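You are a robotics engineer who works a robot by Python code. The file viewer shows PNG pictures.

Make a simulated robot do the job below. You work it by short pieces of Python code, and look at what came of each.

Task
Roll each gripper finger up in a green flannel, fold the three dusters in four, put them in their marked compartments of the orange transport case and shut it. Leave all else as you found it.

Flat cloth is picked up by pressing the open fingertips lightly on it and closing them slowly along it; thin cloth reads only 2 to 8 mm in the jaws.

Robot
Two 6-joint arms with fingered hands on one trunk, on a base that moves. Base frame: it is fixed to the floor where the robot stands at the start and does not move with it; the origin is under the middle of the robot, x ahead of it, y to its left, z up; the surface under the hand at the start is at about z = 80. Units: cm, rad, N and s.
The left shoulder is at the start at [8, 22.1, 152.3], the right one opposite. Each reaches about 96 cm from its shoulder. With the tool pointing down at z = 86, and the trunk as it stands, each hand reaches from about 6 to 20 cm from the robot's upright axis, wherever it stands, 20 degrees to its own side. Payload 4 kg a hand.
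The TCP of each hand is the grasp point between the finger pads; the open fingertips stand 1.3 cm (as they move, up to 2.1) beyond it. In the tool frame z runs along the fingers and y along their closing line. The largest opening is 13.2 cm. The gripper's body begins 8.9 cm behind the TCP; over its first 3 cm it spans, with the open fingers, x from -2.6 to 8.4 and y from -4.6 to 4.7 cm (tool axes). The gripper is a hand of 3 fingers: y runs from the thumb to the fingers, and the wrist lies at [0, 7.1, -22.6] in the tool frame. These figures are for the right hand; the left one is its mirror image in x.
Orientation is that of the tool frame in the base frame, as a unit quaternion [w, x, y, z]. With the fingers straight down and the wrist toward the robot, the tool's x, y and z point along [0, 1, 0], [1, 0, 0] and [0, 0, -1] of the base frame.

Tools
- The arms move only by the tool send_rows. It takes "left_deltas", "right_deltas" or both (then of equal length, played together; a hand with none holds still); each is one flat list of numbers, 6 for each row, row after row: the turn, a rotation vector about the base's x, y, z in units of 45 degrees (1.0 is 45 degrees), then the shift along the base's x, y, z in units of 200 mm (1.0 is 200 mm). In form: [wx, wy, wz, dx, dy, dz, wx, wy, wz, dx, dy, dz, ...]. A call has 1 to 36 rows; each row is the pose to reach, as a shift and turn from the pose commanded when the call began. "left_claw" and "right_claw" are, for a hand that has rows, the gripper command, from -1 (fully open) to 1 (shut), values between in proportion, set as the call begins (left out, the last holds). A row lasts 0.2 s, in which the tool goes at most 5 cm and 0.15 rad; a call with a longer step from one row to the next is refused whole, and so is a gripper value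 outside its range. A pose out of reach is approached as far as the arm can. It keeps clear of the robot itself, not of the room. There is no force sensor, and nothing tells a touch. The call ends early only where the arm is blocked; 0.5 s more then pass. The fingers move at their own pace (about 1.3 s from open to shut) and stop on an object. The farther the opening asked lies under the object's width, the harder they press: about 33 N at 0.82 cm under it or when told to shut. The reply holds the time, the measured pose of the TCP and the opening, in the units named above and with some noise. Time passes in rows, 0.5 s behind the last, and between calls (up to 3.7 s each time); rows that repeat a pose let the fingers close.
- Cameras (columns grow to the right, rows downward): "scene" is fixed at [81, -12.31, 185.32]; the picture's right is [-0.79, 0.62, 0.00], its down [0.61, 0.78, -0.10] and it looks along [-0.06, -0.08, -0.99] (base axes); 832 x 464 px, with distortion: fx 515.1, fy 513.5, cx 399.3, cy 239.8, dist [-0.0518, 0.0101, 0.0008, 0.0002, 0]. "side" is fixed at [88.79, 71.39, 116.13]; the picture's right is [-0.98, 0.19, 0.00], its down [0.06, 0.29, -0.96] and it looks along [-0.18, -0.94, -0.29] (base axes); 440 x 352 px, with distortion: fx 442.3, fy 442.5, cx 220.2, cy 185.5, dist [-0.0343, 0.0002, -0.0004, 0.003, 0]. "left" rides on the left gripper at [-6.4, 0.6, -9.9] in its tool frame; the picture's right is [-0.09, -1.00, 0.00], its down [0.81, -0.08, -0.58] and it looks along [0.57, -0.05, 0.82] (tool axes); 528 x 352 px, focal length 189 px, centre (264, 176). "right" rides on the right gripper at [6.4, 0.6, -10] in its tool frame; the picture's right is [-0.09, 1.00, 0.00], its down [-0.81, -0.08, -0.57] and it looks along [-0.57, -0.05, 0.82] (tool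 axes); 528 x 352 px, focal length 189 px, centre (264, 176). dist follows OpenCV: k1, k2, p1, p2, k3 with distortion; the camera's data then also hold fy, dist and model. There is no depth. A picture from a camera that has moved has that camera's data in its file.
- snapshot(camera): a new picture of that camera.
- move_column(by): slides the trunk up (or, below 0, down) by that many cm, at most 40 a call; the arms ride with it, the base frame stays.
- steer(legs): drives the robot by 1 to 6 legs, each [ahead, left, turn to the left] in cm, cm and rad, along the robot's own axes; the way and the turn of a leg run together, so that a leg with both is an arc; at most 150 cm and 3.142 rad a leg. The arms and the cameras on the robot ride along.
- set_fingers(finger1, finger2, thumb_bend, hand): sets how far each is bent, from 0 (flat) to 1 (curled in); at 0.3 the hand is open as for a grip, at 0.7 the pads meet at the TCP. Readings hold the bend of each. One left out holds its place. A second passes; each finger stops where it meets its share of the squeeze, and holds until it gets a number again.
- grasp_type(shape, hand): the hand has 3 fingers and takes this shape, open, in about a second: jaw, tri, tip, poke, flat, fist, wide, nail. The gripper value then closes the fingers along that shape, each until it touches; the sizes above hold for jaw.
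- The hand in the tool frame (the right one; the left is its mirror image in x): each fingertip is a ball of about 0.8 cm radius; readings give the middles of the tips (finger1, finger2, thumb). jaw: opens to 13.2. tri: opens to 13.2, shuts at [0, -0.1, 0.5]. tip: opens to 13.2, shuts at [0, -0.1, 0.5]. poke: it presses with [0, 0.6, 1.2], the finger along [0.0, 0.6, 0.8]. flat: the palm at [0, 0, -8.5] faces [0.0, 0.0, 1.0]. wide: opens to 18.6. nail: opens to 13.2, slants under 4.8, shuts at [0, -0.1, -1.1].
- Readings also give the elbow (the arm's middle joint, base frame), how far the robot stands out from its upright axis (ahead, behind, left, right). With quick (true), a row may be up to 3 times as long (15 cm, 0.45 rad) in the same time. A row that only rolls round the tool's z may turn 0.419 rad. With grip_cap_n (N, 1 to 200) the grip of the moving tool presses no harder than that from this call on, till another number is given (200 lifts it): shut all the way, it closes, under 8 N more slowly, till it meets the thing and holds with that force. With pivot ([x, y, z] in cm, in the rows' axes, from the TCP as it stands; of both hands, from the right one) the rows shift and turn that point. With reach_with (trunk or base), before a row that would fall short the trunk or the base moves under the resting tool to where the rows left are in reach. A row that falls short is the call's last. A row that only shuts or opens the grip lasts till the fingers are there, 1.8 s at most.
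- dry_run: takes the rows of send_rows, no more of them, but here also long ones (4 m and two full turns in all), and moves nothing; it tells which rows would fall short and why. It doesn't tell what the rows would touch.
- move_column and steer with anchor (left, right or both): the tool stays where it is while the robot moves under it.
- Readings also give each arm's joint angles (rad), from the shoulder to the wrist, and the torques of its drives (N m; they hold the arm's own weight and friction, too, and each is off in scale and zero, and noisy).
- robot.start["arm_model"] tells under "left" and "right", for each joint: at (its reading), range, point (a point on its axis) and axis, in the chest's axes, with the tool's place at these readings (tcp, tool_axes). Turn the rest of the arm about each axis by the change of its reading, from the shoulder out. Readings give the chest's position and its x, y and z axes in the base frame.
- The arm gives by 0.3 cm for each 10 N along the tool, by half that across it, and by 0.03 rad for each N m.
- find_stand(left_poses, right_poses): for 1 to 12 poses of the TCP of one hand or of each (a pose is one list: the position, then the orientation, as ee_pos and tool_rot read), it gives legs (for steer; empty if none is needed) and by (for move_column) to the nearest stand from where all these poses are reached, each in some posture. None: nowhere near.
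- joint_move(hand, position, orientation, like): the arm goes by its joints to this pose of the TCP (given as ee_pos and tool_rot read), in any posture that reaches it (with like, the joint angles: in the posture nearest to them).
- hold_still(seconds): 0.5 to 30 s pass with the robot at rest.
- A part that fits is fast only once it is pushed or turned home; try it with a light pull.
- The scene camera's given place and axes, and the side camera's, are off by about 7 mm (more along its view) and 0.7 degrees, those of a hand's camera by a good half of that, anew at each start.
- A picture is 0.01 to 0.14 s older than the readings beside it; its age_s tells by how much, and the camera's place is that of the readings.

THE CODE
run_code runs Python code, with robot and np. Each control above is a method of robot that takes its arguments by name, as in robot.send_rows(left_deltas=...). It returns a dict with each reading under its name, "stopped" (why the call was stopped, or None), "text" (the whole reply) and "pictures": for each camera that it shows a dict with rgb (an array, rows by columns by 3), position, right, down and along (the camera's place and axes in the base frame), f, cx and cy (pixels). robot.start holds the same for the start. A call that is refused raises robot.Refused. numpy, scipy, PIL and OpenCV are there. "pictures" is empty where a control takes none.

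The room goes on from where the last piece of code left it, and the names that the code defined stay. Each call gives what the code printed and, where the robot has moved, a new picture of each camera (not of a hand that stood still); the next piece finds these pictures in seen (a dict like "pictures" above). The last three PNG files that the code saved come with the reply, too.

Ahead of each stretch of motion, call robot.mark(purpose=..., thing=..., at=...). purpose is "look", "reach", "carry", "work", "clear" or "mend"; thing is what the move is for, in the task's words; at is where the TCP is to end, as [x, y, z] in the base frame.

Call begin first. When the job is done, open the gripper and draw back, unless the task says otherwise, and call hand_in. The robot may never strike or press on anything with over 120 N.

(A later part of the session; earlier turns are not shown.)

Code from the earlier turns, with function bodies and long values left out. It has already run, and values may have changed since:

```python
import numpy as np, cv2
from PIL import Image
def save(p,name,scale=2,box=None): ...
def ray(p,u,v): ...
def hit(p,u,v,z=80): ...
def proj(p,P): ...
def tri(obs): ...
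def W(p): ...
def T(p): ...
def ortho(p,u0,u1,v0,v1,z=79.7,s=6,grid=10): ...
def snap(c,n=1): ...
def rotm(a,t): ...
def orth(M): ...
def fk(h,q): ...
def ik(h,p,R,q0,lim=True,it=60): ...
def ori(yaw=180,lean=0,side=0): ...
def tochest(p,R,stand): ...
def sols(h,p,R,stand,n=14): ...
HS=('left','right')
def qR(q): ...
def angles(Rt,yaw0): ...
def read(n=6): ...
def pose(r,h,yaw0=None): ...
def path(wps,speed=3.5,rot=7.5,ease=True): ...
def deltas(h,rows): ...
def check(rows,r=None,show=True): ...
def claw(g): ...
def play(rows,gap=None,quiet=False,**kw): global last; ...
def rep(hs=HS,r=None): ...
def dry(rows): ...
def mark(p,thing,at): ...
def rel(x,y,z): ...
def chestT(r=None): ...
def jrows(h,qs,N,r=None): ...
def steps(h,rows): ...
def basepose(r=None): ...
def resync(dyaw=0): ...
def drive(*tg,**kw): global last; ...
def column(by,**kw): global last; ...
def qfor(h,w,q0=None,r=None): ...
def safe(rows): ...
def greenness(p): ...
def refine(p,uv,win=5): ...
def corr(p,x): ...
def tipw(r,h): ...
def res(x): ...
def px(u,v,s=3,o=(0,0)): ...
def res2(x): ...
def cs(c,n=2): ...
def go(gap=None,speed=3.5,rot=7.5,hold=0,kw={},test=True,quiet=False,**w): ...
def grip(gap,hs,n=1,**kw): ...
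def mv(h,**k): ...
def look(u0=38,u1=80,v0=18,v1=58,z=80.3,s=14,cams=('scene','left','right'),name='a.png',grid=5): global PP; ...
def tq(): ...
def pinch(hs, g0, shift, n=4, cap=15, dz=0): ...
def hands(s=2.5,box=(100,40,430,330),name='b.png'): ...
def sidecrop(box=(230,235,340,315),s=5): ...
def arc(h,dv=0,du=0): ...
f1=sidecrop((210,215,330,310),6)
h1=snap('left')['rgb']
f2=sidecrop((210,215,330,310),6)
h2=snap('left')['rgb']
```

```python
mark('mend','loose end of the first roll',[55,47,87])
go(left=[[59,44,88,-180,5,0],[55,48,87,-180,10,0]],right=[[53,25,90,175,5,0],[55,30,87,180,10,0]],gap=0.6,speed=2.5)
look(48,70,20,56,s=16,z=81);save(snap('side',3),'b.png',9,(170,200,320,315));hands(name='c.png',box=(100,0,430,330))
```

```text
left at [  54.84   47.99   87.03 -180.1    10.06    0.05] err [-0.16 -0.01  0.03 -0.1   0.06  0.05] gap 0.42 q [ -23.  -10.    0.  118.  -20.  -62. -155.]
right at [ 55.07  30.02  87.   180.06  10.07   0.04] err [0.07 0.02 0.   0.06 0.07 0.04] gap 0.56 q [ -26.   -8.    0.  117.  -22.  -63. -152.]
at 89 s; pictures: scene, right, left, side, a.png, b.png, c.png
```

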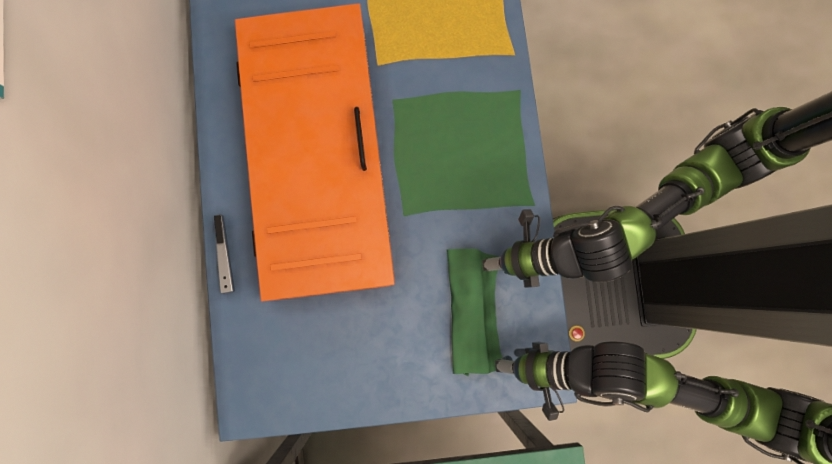

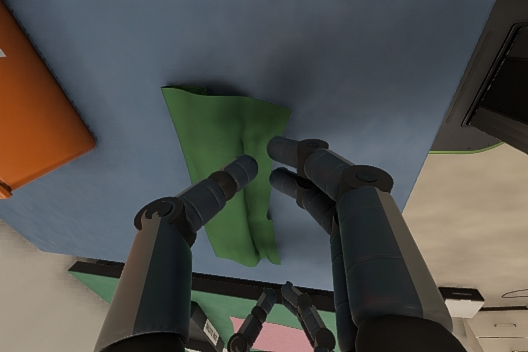

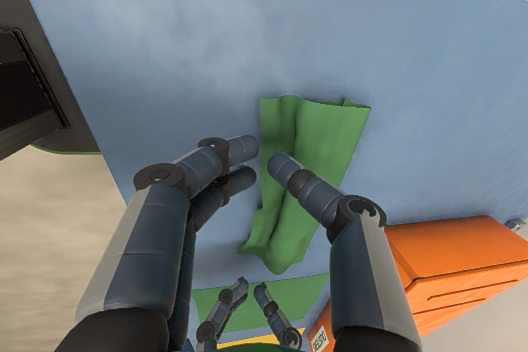

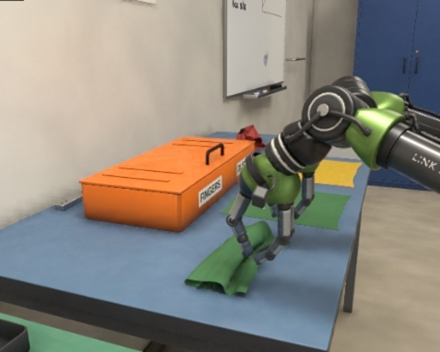

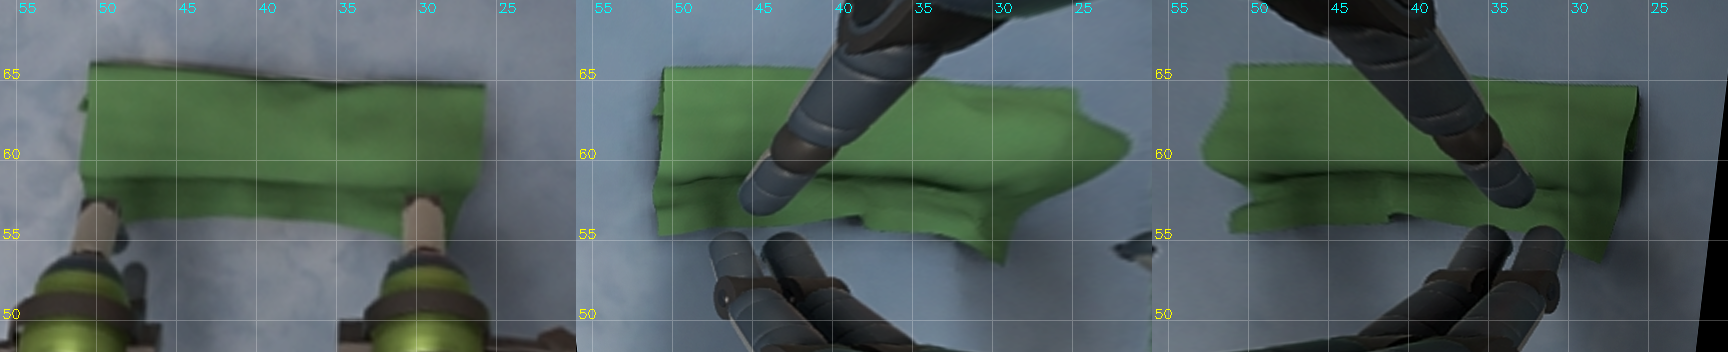

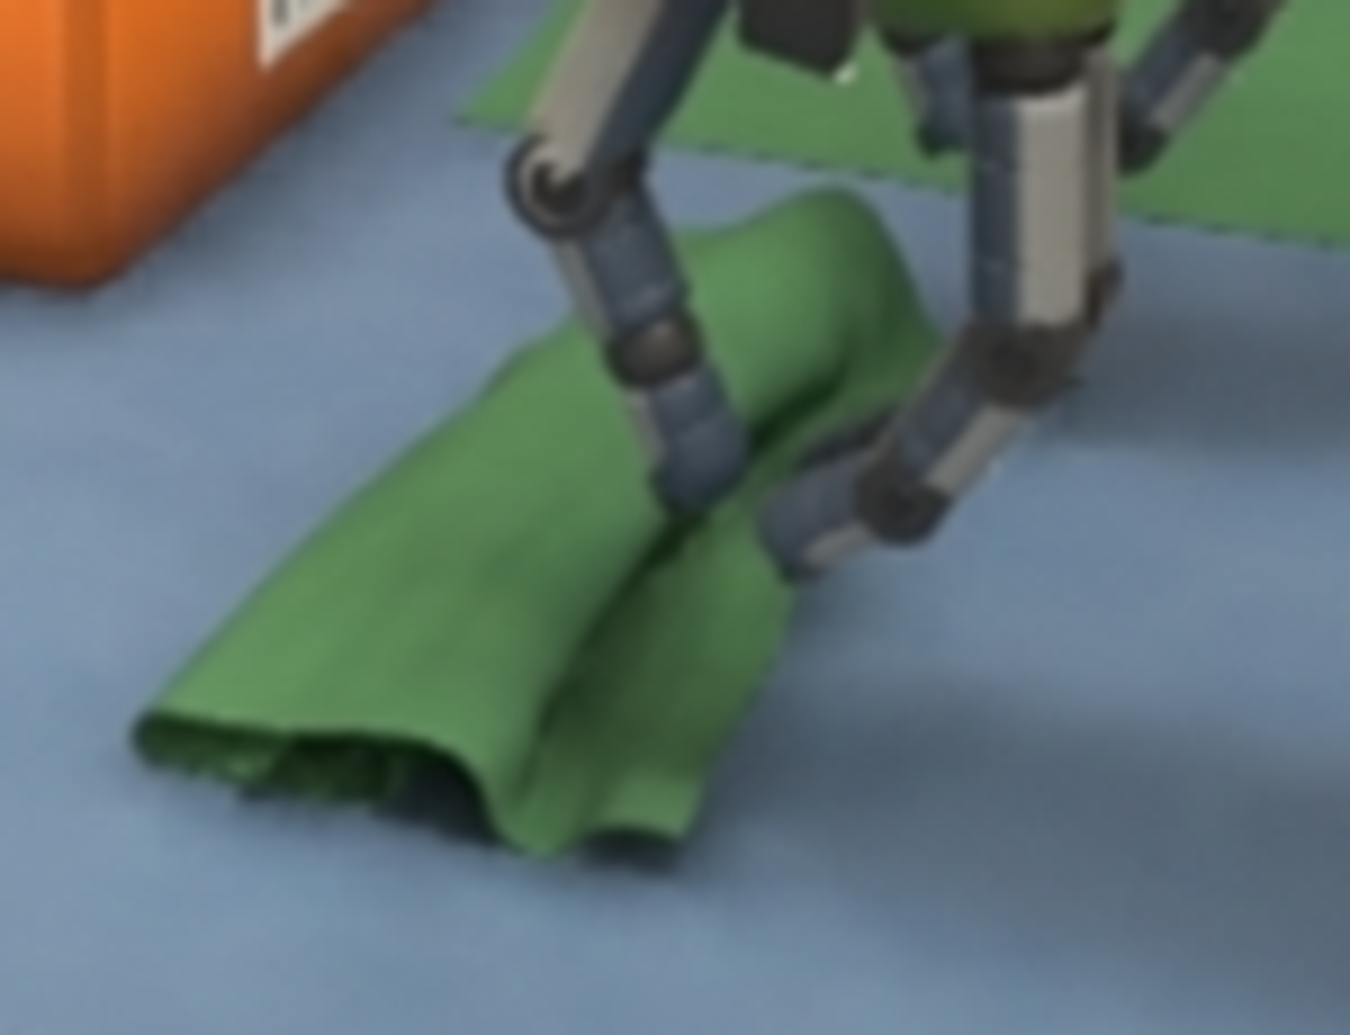

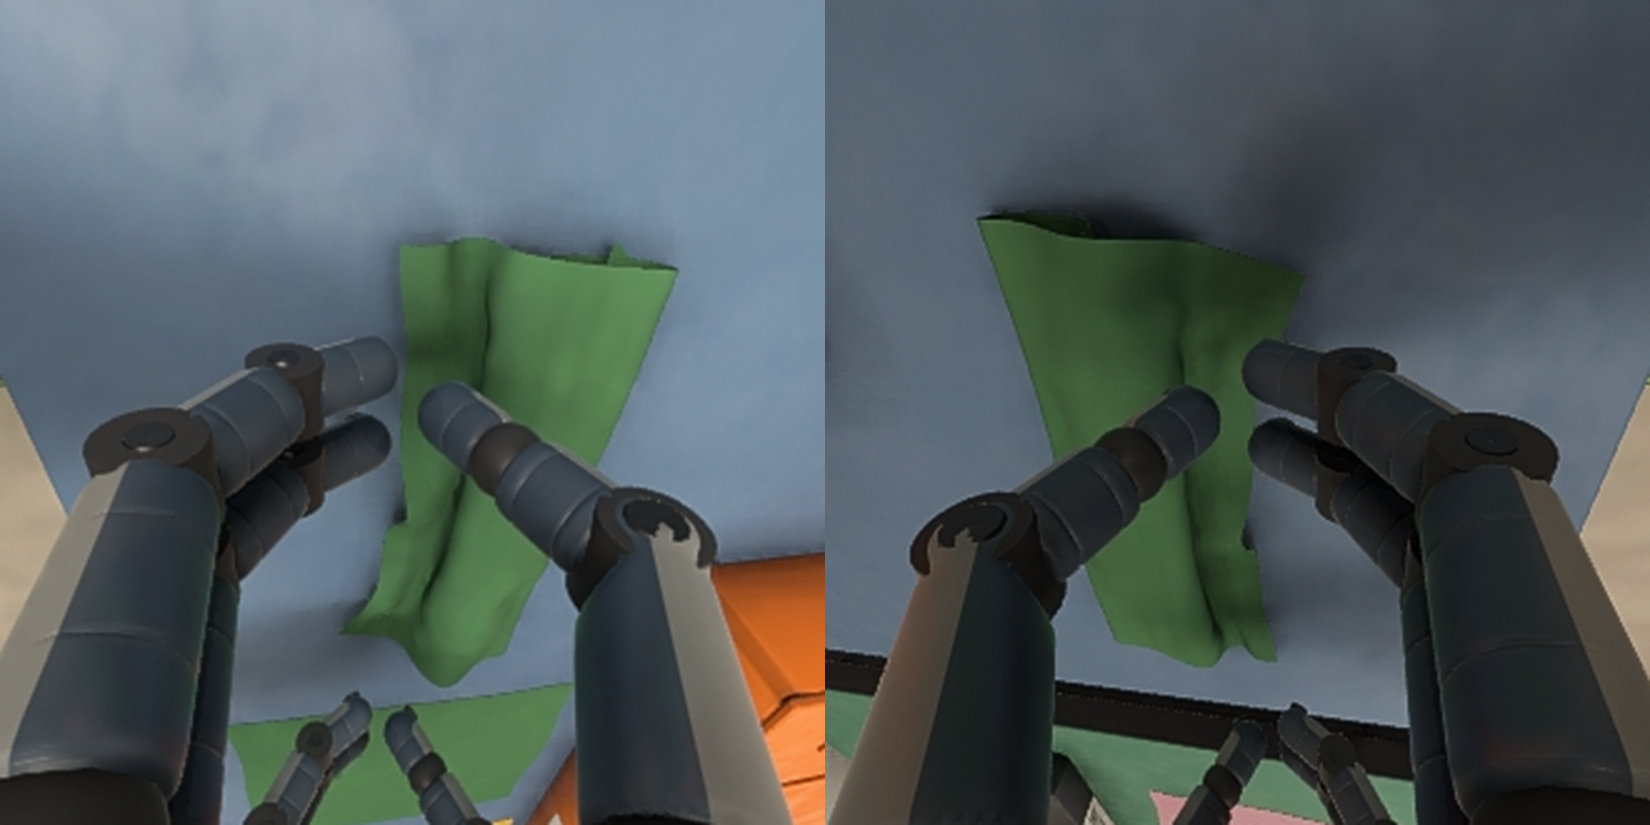

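```python
mark('mend','ends of the first roll',[63.4,48.9,81.2])
go(left=[[61,48.9,87,-181,0,0],[63.4,48.9,84.5,-181,-2.5,0],[63.4,48.9,81.15,-181,-2.5,0]],right=[[60.5,28.5,87,179,0,0],[62.5,28.3,84.5,179,-2.5,0],[62.5,28.3,81.15,179,-2.5,0]],gap=5.2,speed=[2.5,2,0.9]);tq()
hands(name='a.png')
grip(0,HS,n=7,grip_cap_n=7.5);tq()
save(snap('side',3),'b.png',9,(170,200,320,315));hands(name='c.png')
```

```text
left at [  63.52   48.96   81.37 -180.98   -1.69   -0.03] err [ 0.12  0.06  0.22  0.02  0.81 -0.03] gap 5.14 q [ -14.    8.    0.   93.  -10.  -63. -165.]
right at [ 62.55  28.31  81.57 179.17  -2.     0.06] err [0.05 0.01 0.42 0.17 0.5  0.06] gap 5.09 q [ -17.    8.    0.   93.  -12.  -65. -160.]
tq [ 0.25  3.97  0.04  5.97  0.43 -0.2   0.29] [-1.45  8.4  -0.4   1.97  0.14  0.    0.2 ]
tips [-1.24  3.4   0.47  1.19  3.37  0.63 -0.05 -3.47  0.3 ] [ 1.23  3.35  0.59 -1.18  3.45  0.47  0.   -3.33  0.32]
left at [  63.4    48.93   81.49 -181.14   -1.9     0.11] err [ 0.    0.03  0.34 -0.14  0.6   0.11] gap 1.07 q [ -14.    8.    0.   93.   -9.  -63. -165.]
right at [ 62.68  28.39  81.69 179.02  -2.     0.06] err [0.18 0.09 0.54 0.02 0.5  0.06] gap 0.03 q [ -17.    8.    0.   93.  -12.  -65. -161.]
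tq [ 0.49  4.83 -0.05  7.17  0.27 -0.56  0.26] [-0.97  7.54 -0.36  1.1  -0.06 -0.34  0.08]
tips [-1.19 -0.23  0.37  1.28 -0.42  0.34 -0.08 -2.18  0.18] [ 1.25  0.34  0.58 -1.23  0.32  0.61 -0.01 -1.35  0.48]
at 95 s; pictures: scene, right, left, side, a.png, b.png, c.png
```

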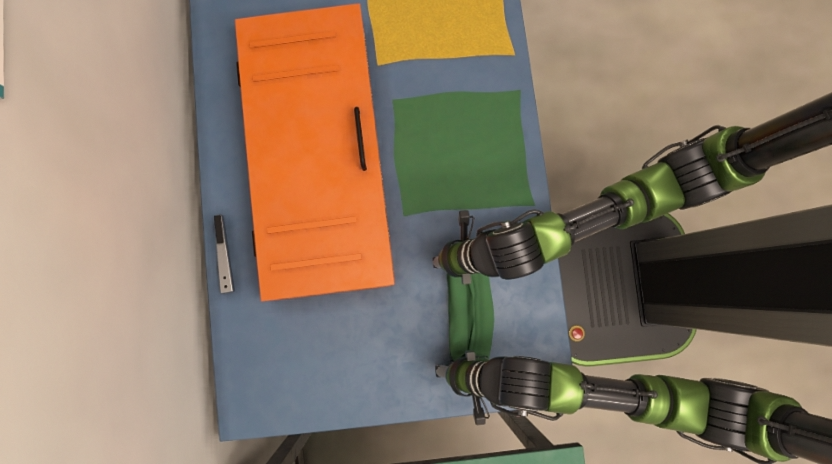

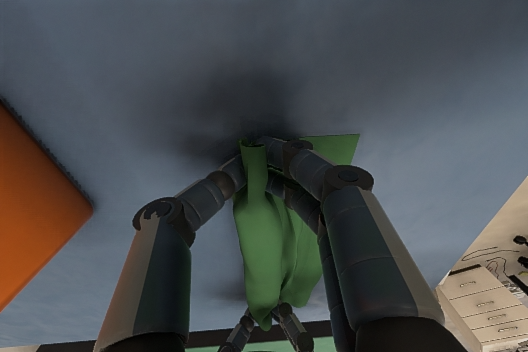

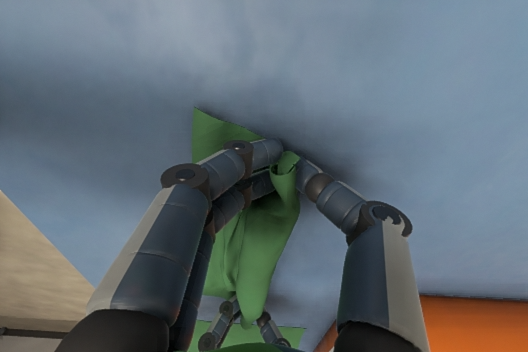

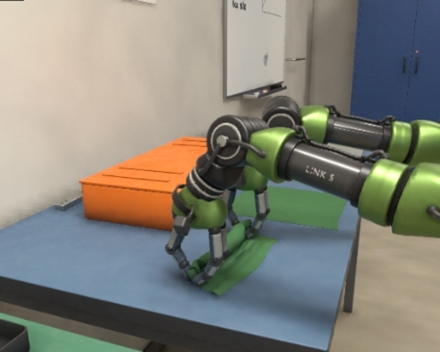

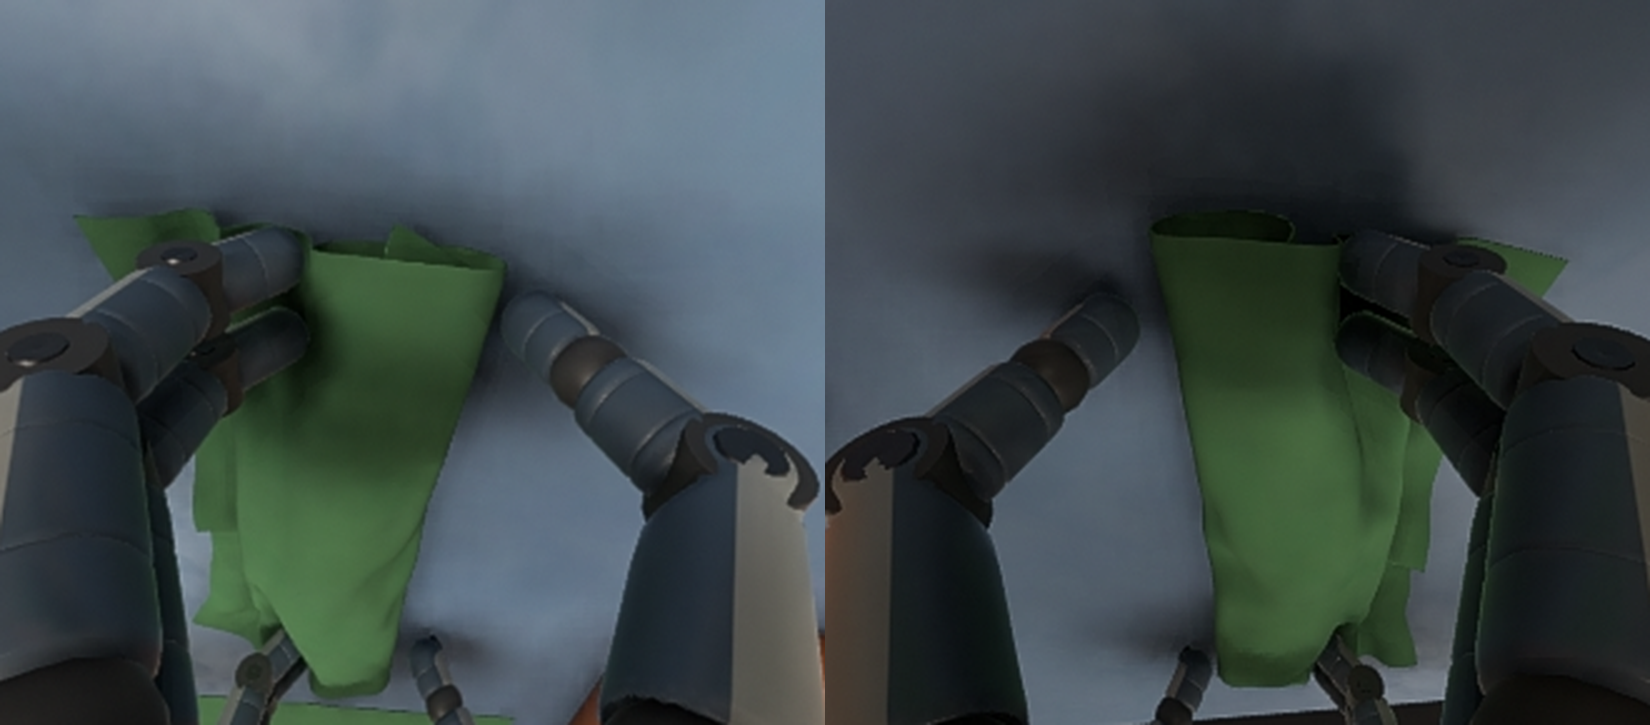

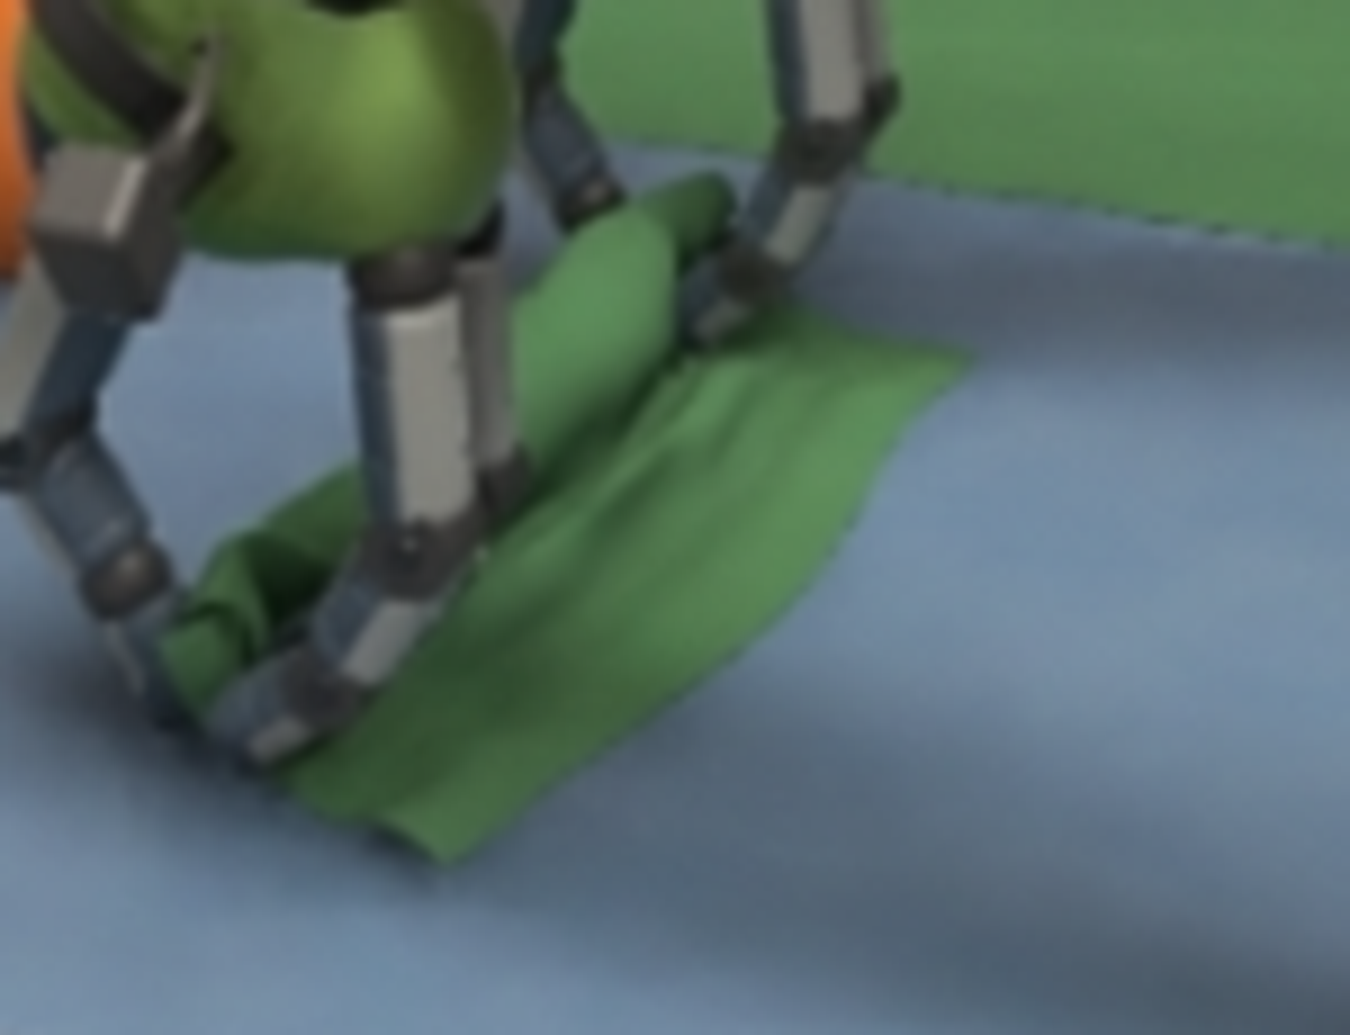

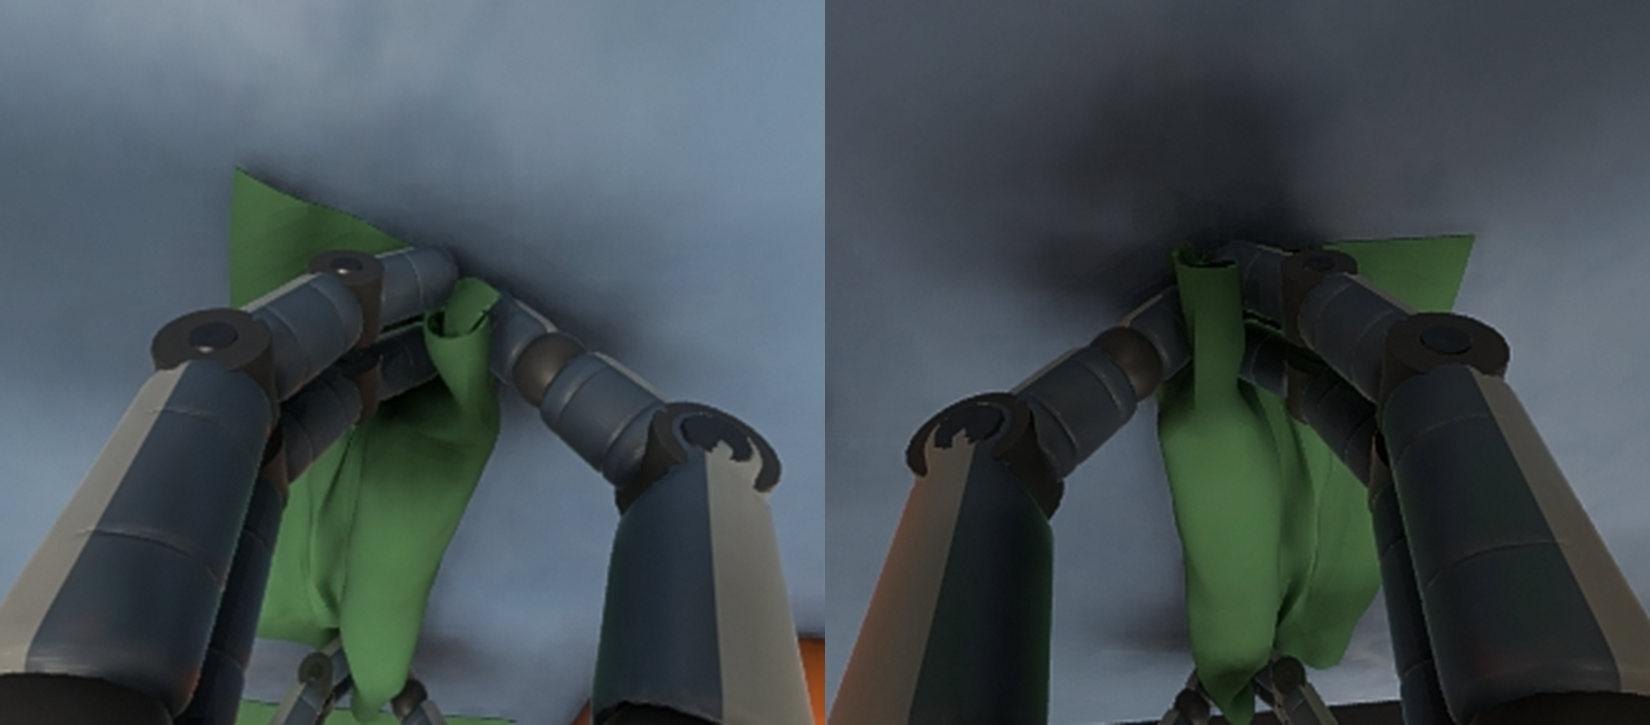

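```python
go(left=[mv('left',z=81.5)],right=[mv('right',z=81.6)],gap=0,kw={'grip_cap_n':18},test=False,hold=2);tq()
mark('work','tuck the loose end under the first roll',[64,48.7,85])
go(left=[mv('left',z=85,dv=-0.2,u=63.6)],right=[mv('right',z=85,dv=0.2,u=63.3)],speed=0.6,test=False);tq()
save(snap('side',3),'b.png',9,(170,200,320,315));hands(name='c.png')
```

```text
left at [  63.37   49.03   81.41 -181.24   -2.62   -0.03] err [-0.03  0.13 -0.09 -0.24 -0.12 -0.03] gap 0.76 q [ -14.    8.    0.   93.   -9.  -64. -165.]
right at [ 62.56  28.36  81.46 179.18  -2.57   0.14] err [ 0.06  0.06 -0.14  0.18 -0.07  0.14] gap 0.03 q [ -17.    8.    0.   94.  -12.  -65. -161.]
tq [ 0.53  7.25  0.36 11.06  0.05  0.43  0.25] [-1.25 12.66 -0.34  4.67 -0.34  0.27  0.12]
tips [-1.19 -0.66  0.26  1.28 -0.42  0.34 -0.03 -1.97  0.23] [ 1.24  0.31  0.52 -1.23  0.32  0.61  0.02 -1.37  0.43]
left at [  63.45   48.7    84.94 -181.24   -2.56   -0.13] err [-0.15  0.   -0.06 -0.24 -0.06 -0.13] gap 0.78 q [ -15.    9.    0.   98.   -9.  -70. -166.]
right at [ 63.3   28.47  84.8  179.02  -2.47   0.19] err [ 0.   -0.03 -0.2   0.02  0.03  0.19] gap 0.03 q [ -17.    9.    0.   97.  -12.  -70. -162.]
tq [ 0.6   8.71  0.19 12.52  0.02  0.73  0.15] [-1.3  13.96 -0.39  5.52 -0.25  0.32  0.07]
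tips [-1.19 -0.66  0.26  1.28 -0.42  0.34  0.04 -1.86  0.22] [ 1.24  0.31  0.52 -1.23  0.32  0.61  0.02 -1.37  0.43]
at 97 s; pictures: scene, right, left, side, b.png, c.png
```

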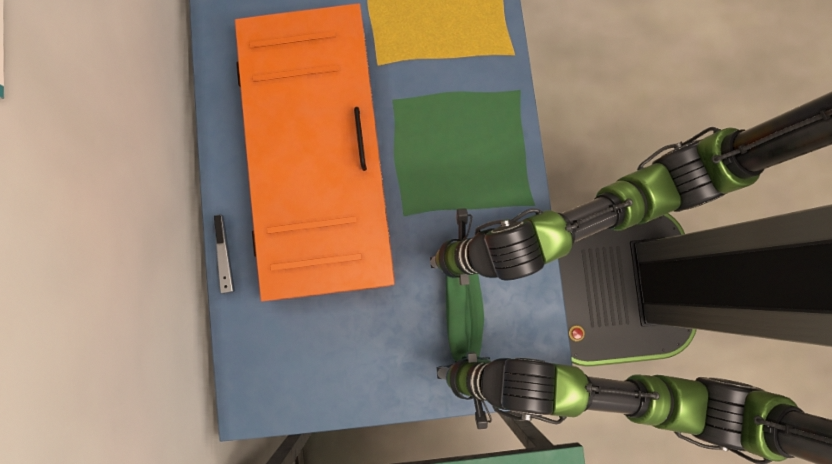

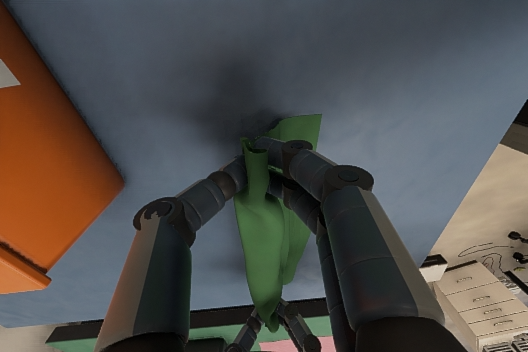

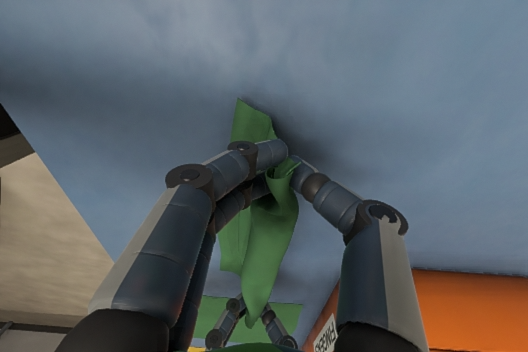

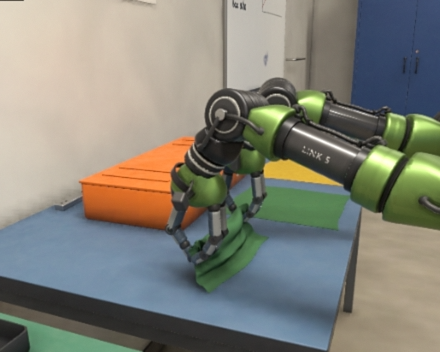

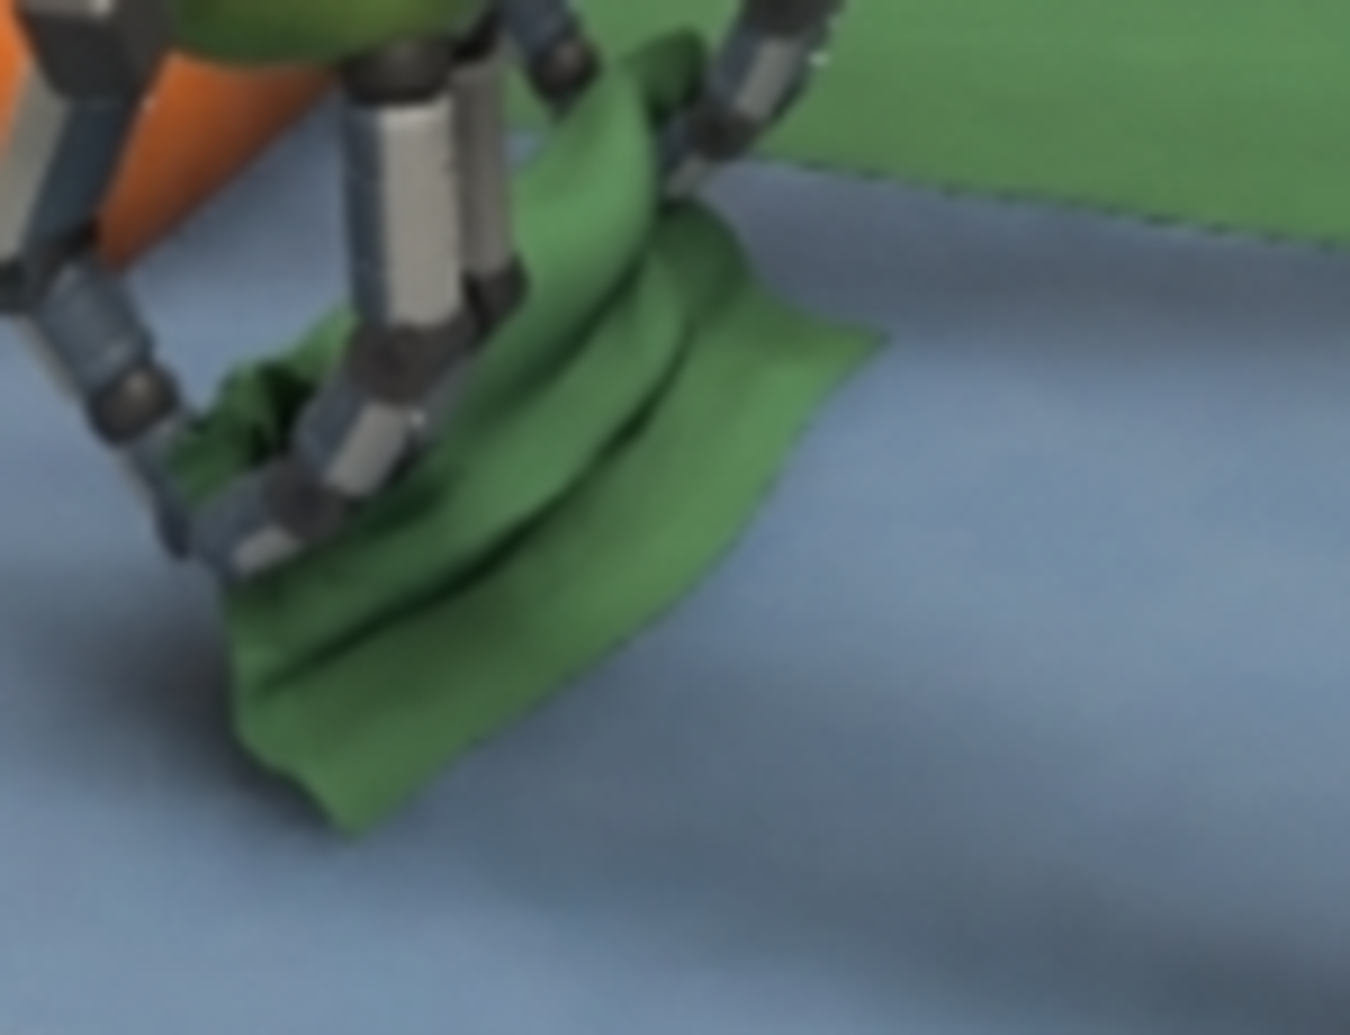

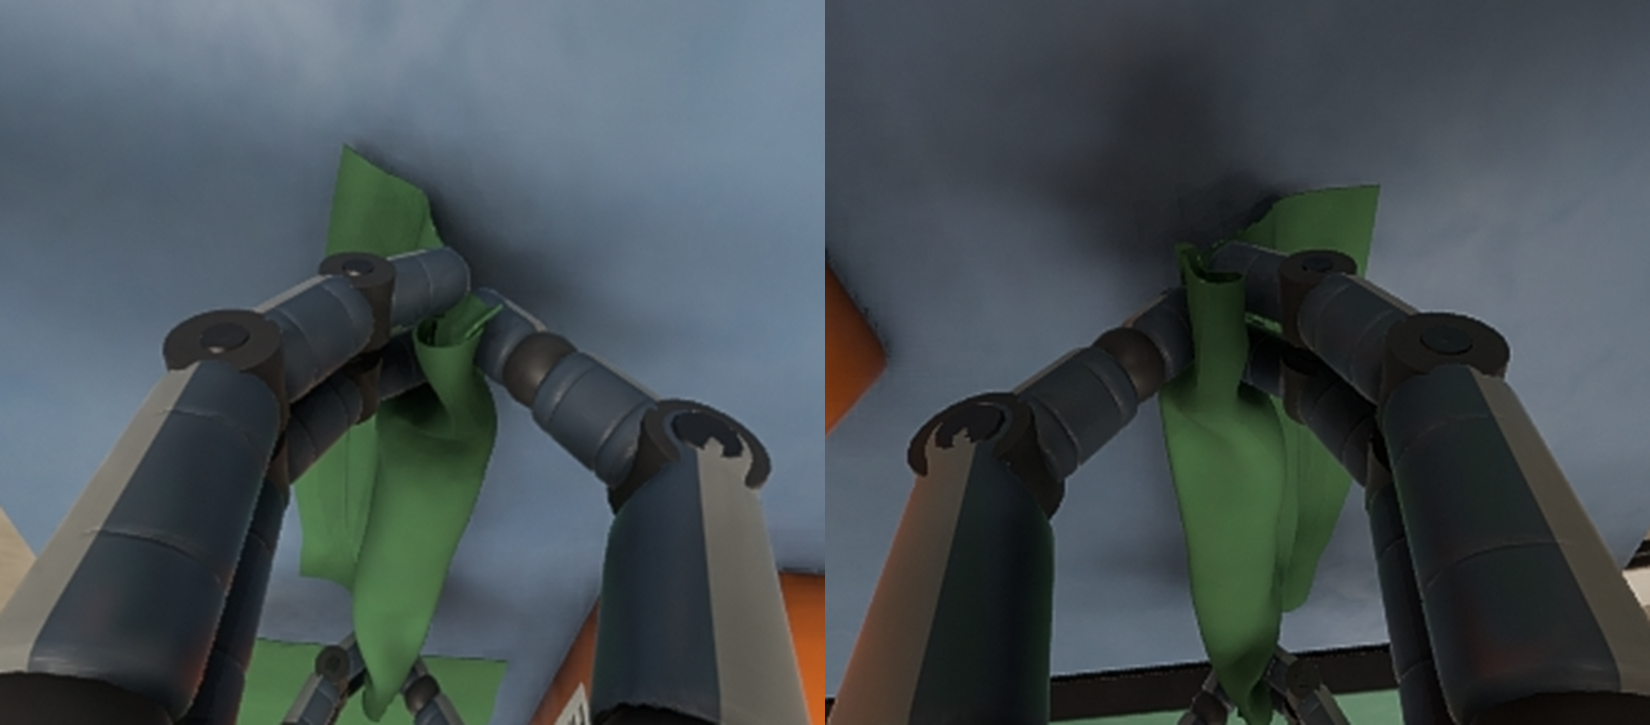

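```python
go(left=[mv('left',u=65,z=88,lean=-8,yaw=-179),mv('left',u=66.5,z=89.3,lean=-15,yaw=-178)],right=[mv('right',u=65,z=88,lean=-8),mv('right',u=66.5,z=89.3,lean=-15,yaw=178)],speed=1.0,rot=4,hold=2);tq()
f1=sidecrop((150,190,310,315),5)
go(left=[mv('left',u=65.3,z=87.0,lean=-20),mv('left',u=62,z=84.3,lean=-27),mv('left',u=59,z=82.9,lean=-32)],right=[mv('right',u=65.3,z=87,lean=-20),mv('right',u=62,z=84.3,lean=-27),mv('right',u=59,z=82.9,lean=-32)],speed=1.0,rot=4);tq()
f2=sidecrop((150,190,310,315),5)
Image.fromarray(np.hstack([f1,f2])).save('a.png');hands(name='c.png')
```

```text
left at [  66.43   48.8    89.36 -178.06  -15.06   -0.04] err [-0.07  0.1   0.06 -0.06 -0.06 -0.04] gap 0.77 q [ -13.   22.    0.   87.   -7.  -86. -166.]
right at [ 66.31  28.55  89.25 178.23 -14.88   0.1 ] err [-0.19  0.05 -0.05  0.23  0.12  0.1 ] gap 0.03 q [ -15.   23.    0.   87.   -7.  -85. -165.]
tq [ 0.66 11.63 -0.14 11.45  0.05  0.49  0.24] [-0.79 18.18 -0.33  4.52 -0.12  0.16  0.03]
tips [-1.19 -0.66  0.26  1.28 -0.42  0.34  0.04 -1.86  0.22] [ 1.24  0.31  0.52 -1.23  0.32  0.61  0.02 -1.37  0.43]
left at [  58.95   48.7    82.73 -178.12  -32.09   -0.19] err [-0.05  0.   -0.17 -0.12 -0.09 -0.19] gap 0.77 q [ -13.   20.    0.   79.   -3.  -91. -165.]
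right at [ 59.04  28.56  82.85 178.11 -32.04  -0.15] err [ 0.04  0.06 -0.05  0.11 -0.04 -0.15] gap 0.03 q [ -15.   21.    0.   78.   -3.  -91. -164.]
tq [ 0.82 10.77  0.59 10.94  0.13 -0.07  0.21] [-0.89 16.13 -0.27  4.46 -0.03 -0.28  0.08]
tips [-1.19 -0.66  0.26  1.28 -0.42  0.34  0.04 -1.86  0.22] [ 1.24  0.31  0.52 -1.18  0.18  0.64 -0.04 -1.25  0.33]
at 103 s; pictures: scene, right, left, side, a.png, c.png
```

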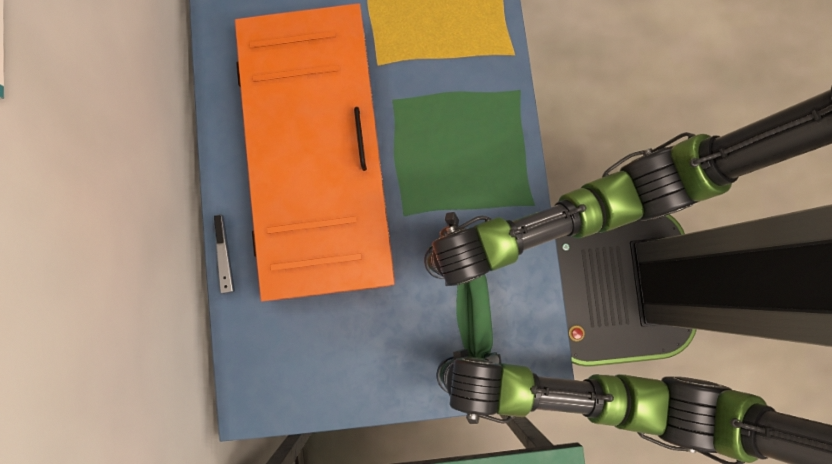

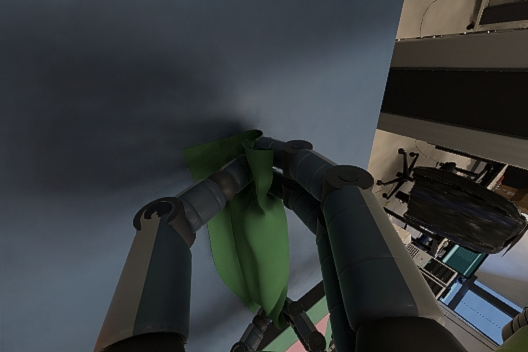

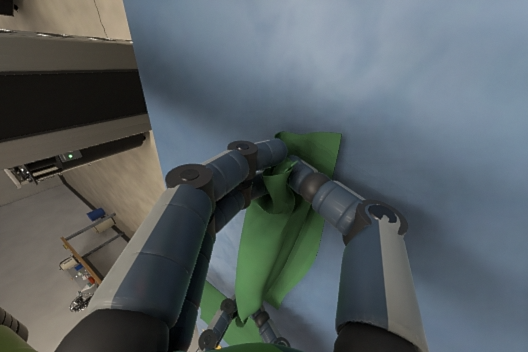

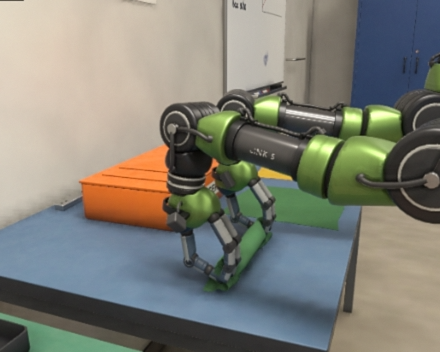

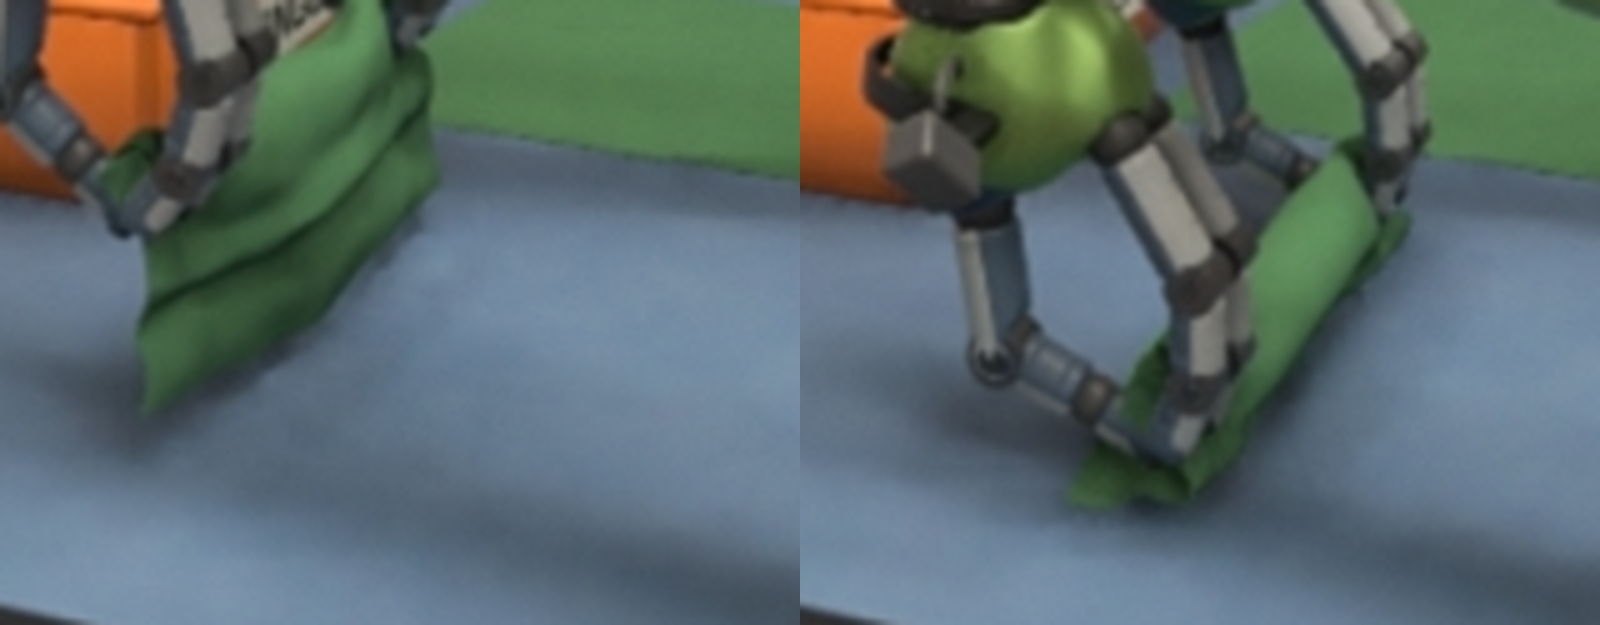

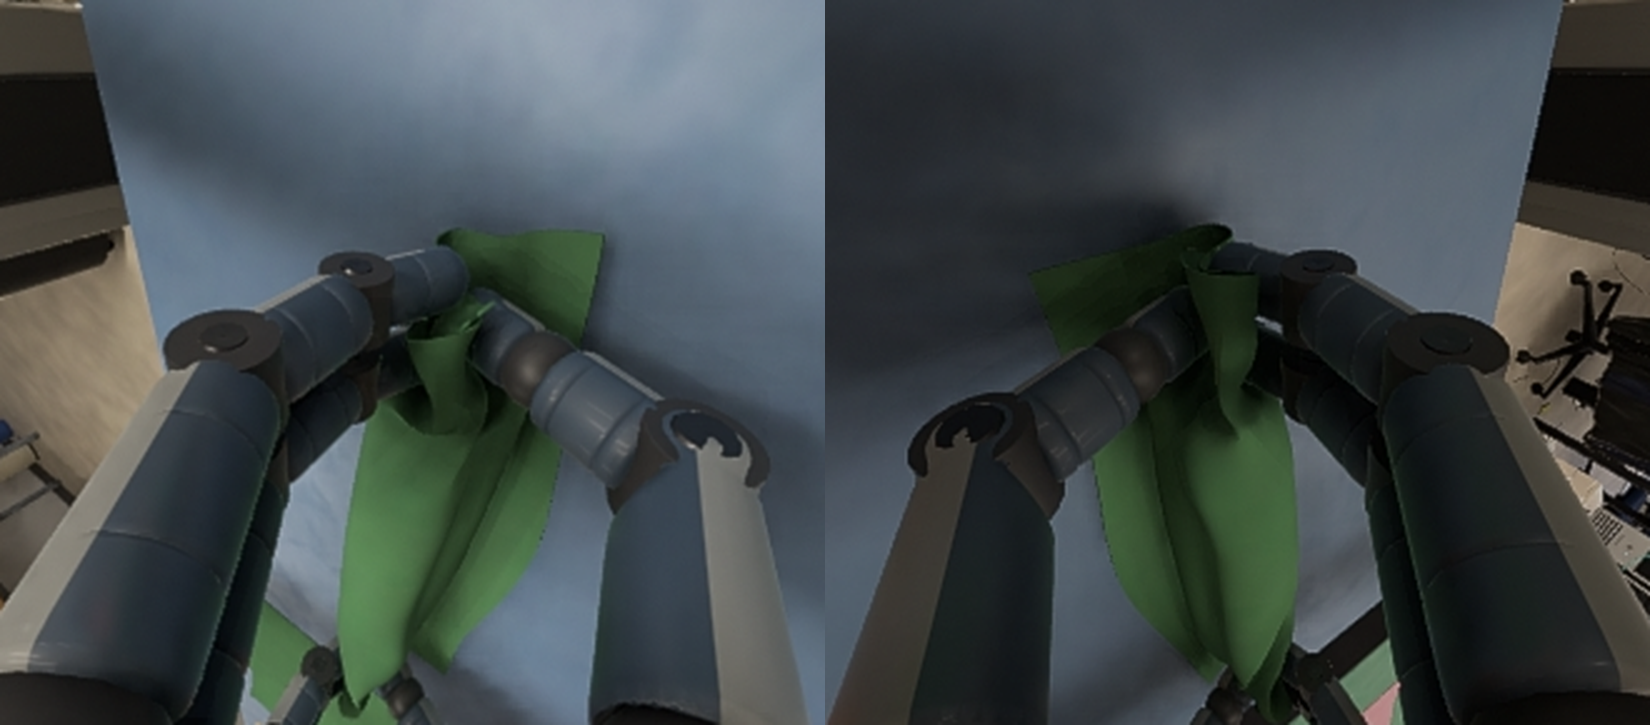

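```python
go(left=[mv('left',u=60.0,z=82.9,lean=-40)],right=[mv('right',u=60.0,z=83.0,lean=-40)],speed=0.7,rot=4)
mark('clear','first rolled finger',[60,50,90])
grip(2.6,HS)
go(left=[mv('left',u=61.2,v=50,z=86,lean=-32),mv('left',u=58,v=49,z=93,lean=-5)],right=[mv('right',u=61.2,v=27.2,z=86,lean=-32),mv('right',u=56,v=26,z=93,lean=-5)],speed=[1.5,2.5])
look(48,70,20,56,s=16,z=81);save(snap('side',3),'b.png',9,(170,200,320,315))
```

```text
left at [  59.93   48.75   82.76 -178.32  -39.7    -0.06] err [-0.07  0.05 -0.14 -0.32  0.3  -0.06] gap 0.74 q [ -12.   27.    0.   67.   -1.  -94. -166.]
right at [ 59.98  28.47  82.97 178.21 -40.08   0.14] err [-0.02 -0.03 -0.03  0.21 -0.08  0.14] gap 0.03 q [ -14.   28.    0.   65.   -1.  -93. -165.]
left at [  59.97   48.82   82.84 -178.29  -40.41   -0.02] err [-0.03  0.12 -0.06 -0.29 -0.41 -0.02] gap 2.53 q [ -12.   27.    0.   66.   -1.  -94. -166.]
right at [ 60.04  28.47  82.97 178.21 -40.08   0.14] err [ 0.04 -0.03 -0.03  0.21 -0.08  0.14] gap 2.51 q [ -14.   28.    0.   65.   -1.  -93. -165.]
left at [  57.84   49.09   93.07 -178.15   -5.33    0.03] err [-0.16  0.09  0.07 -0.15 -0.33  0.03] gap 2.53 q [ -17.    6.    0.  115.  -11.  -88. -164.]
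right at [ 56.02  25.91  93.02 177.89  -5.03   0.01] err [ 0.02 -0.09  0.02 -0.11 -0.03  0.01] gap 2.52 q [ -16.    3.    0.  119.  -10.  -89. -165.]
at 108 s; pictures: scene, right, left, side, a.png, b.png
```

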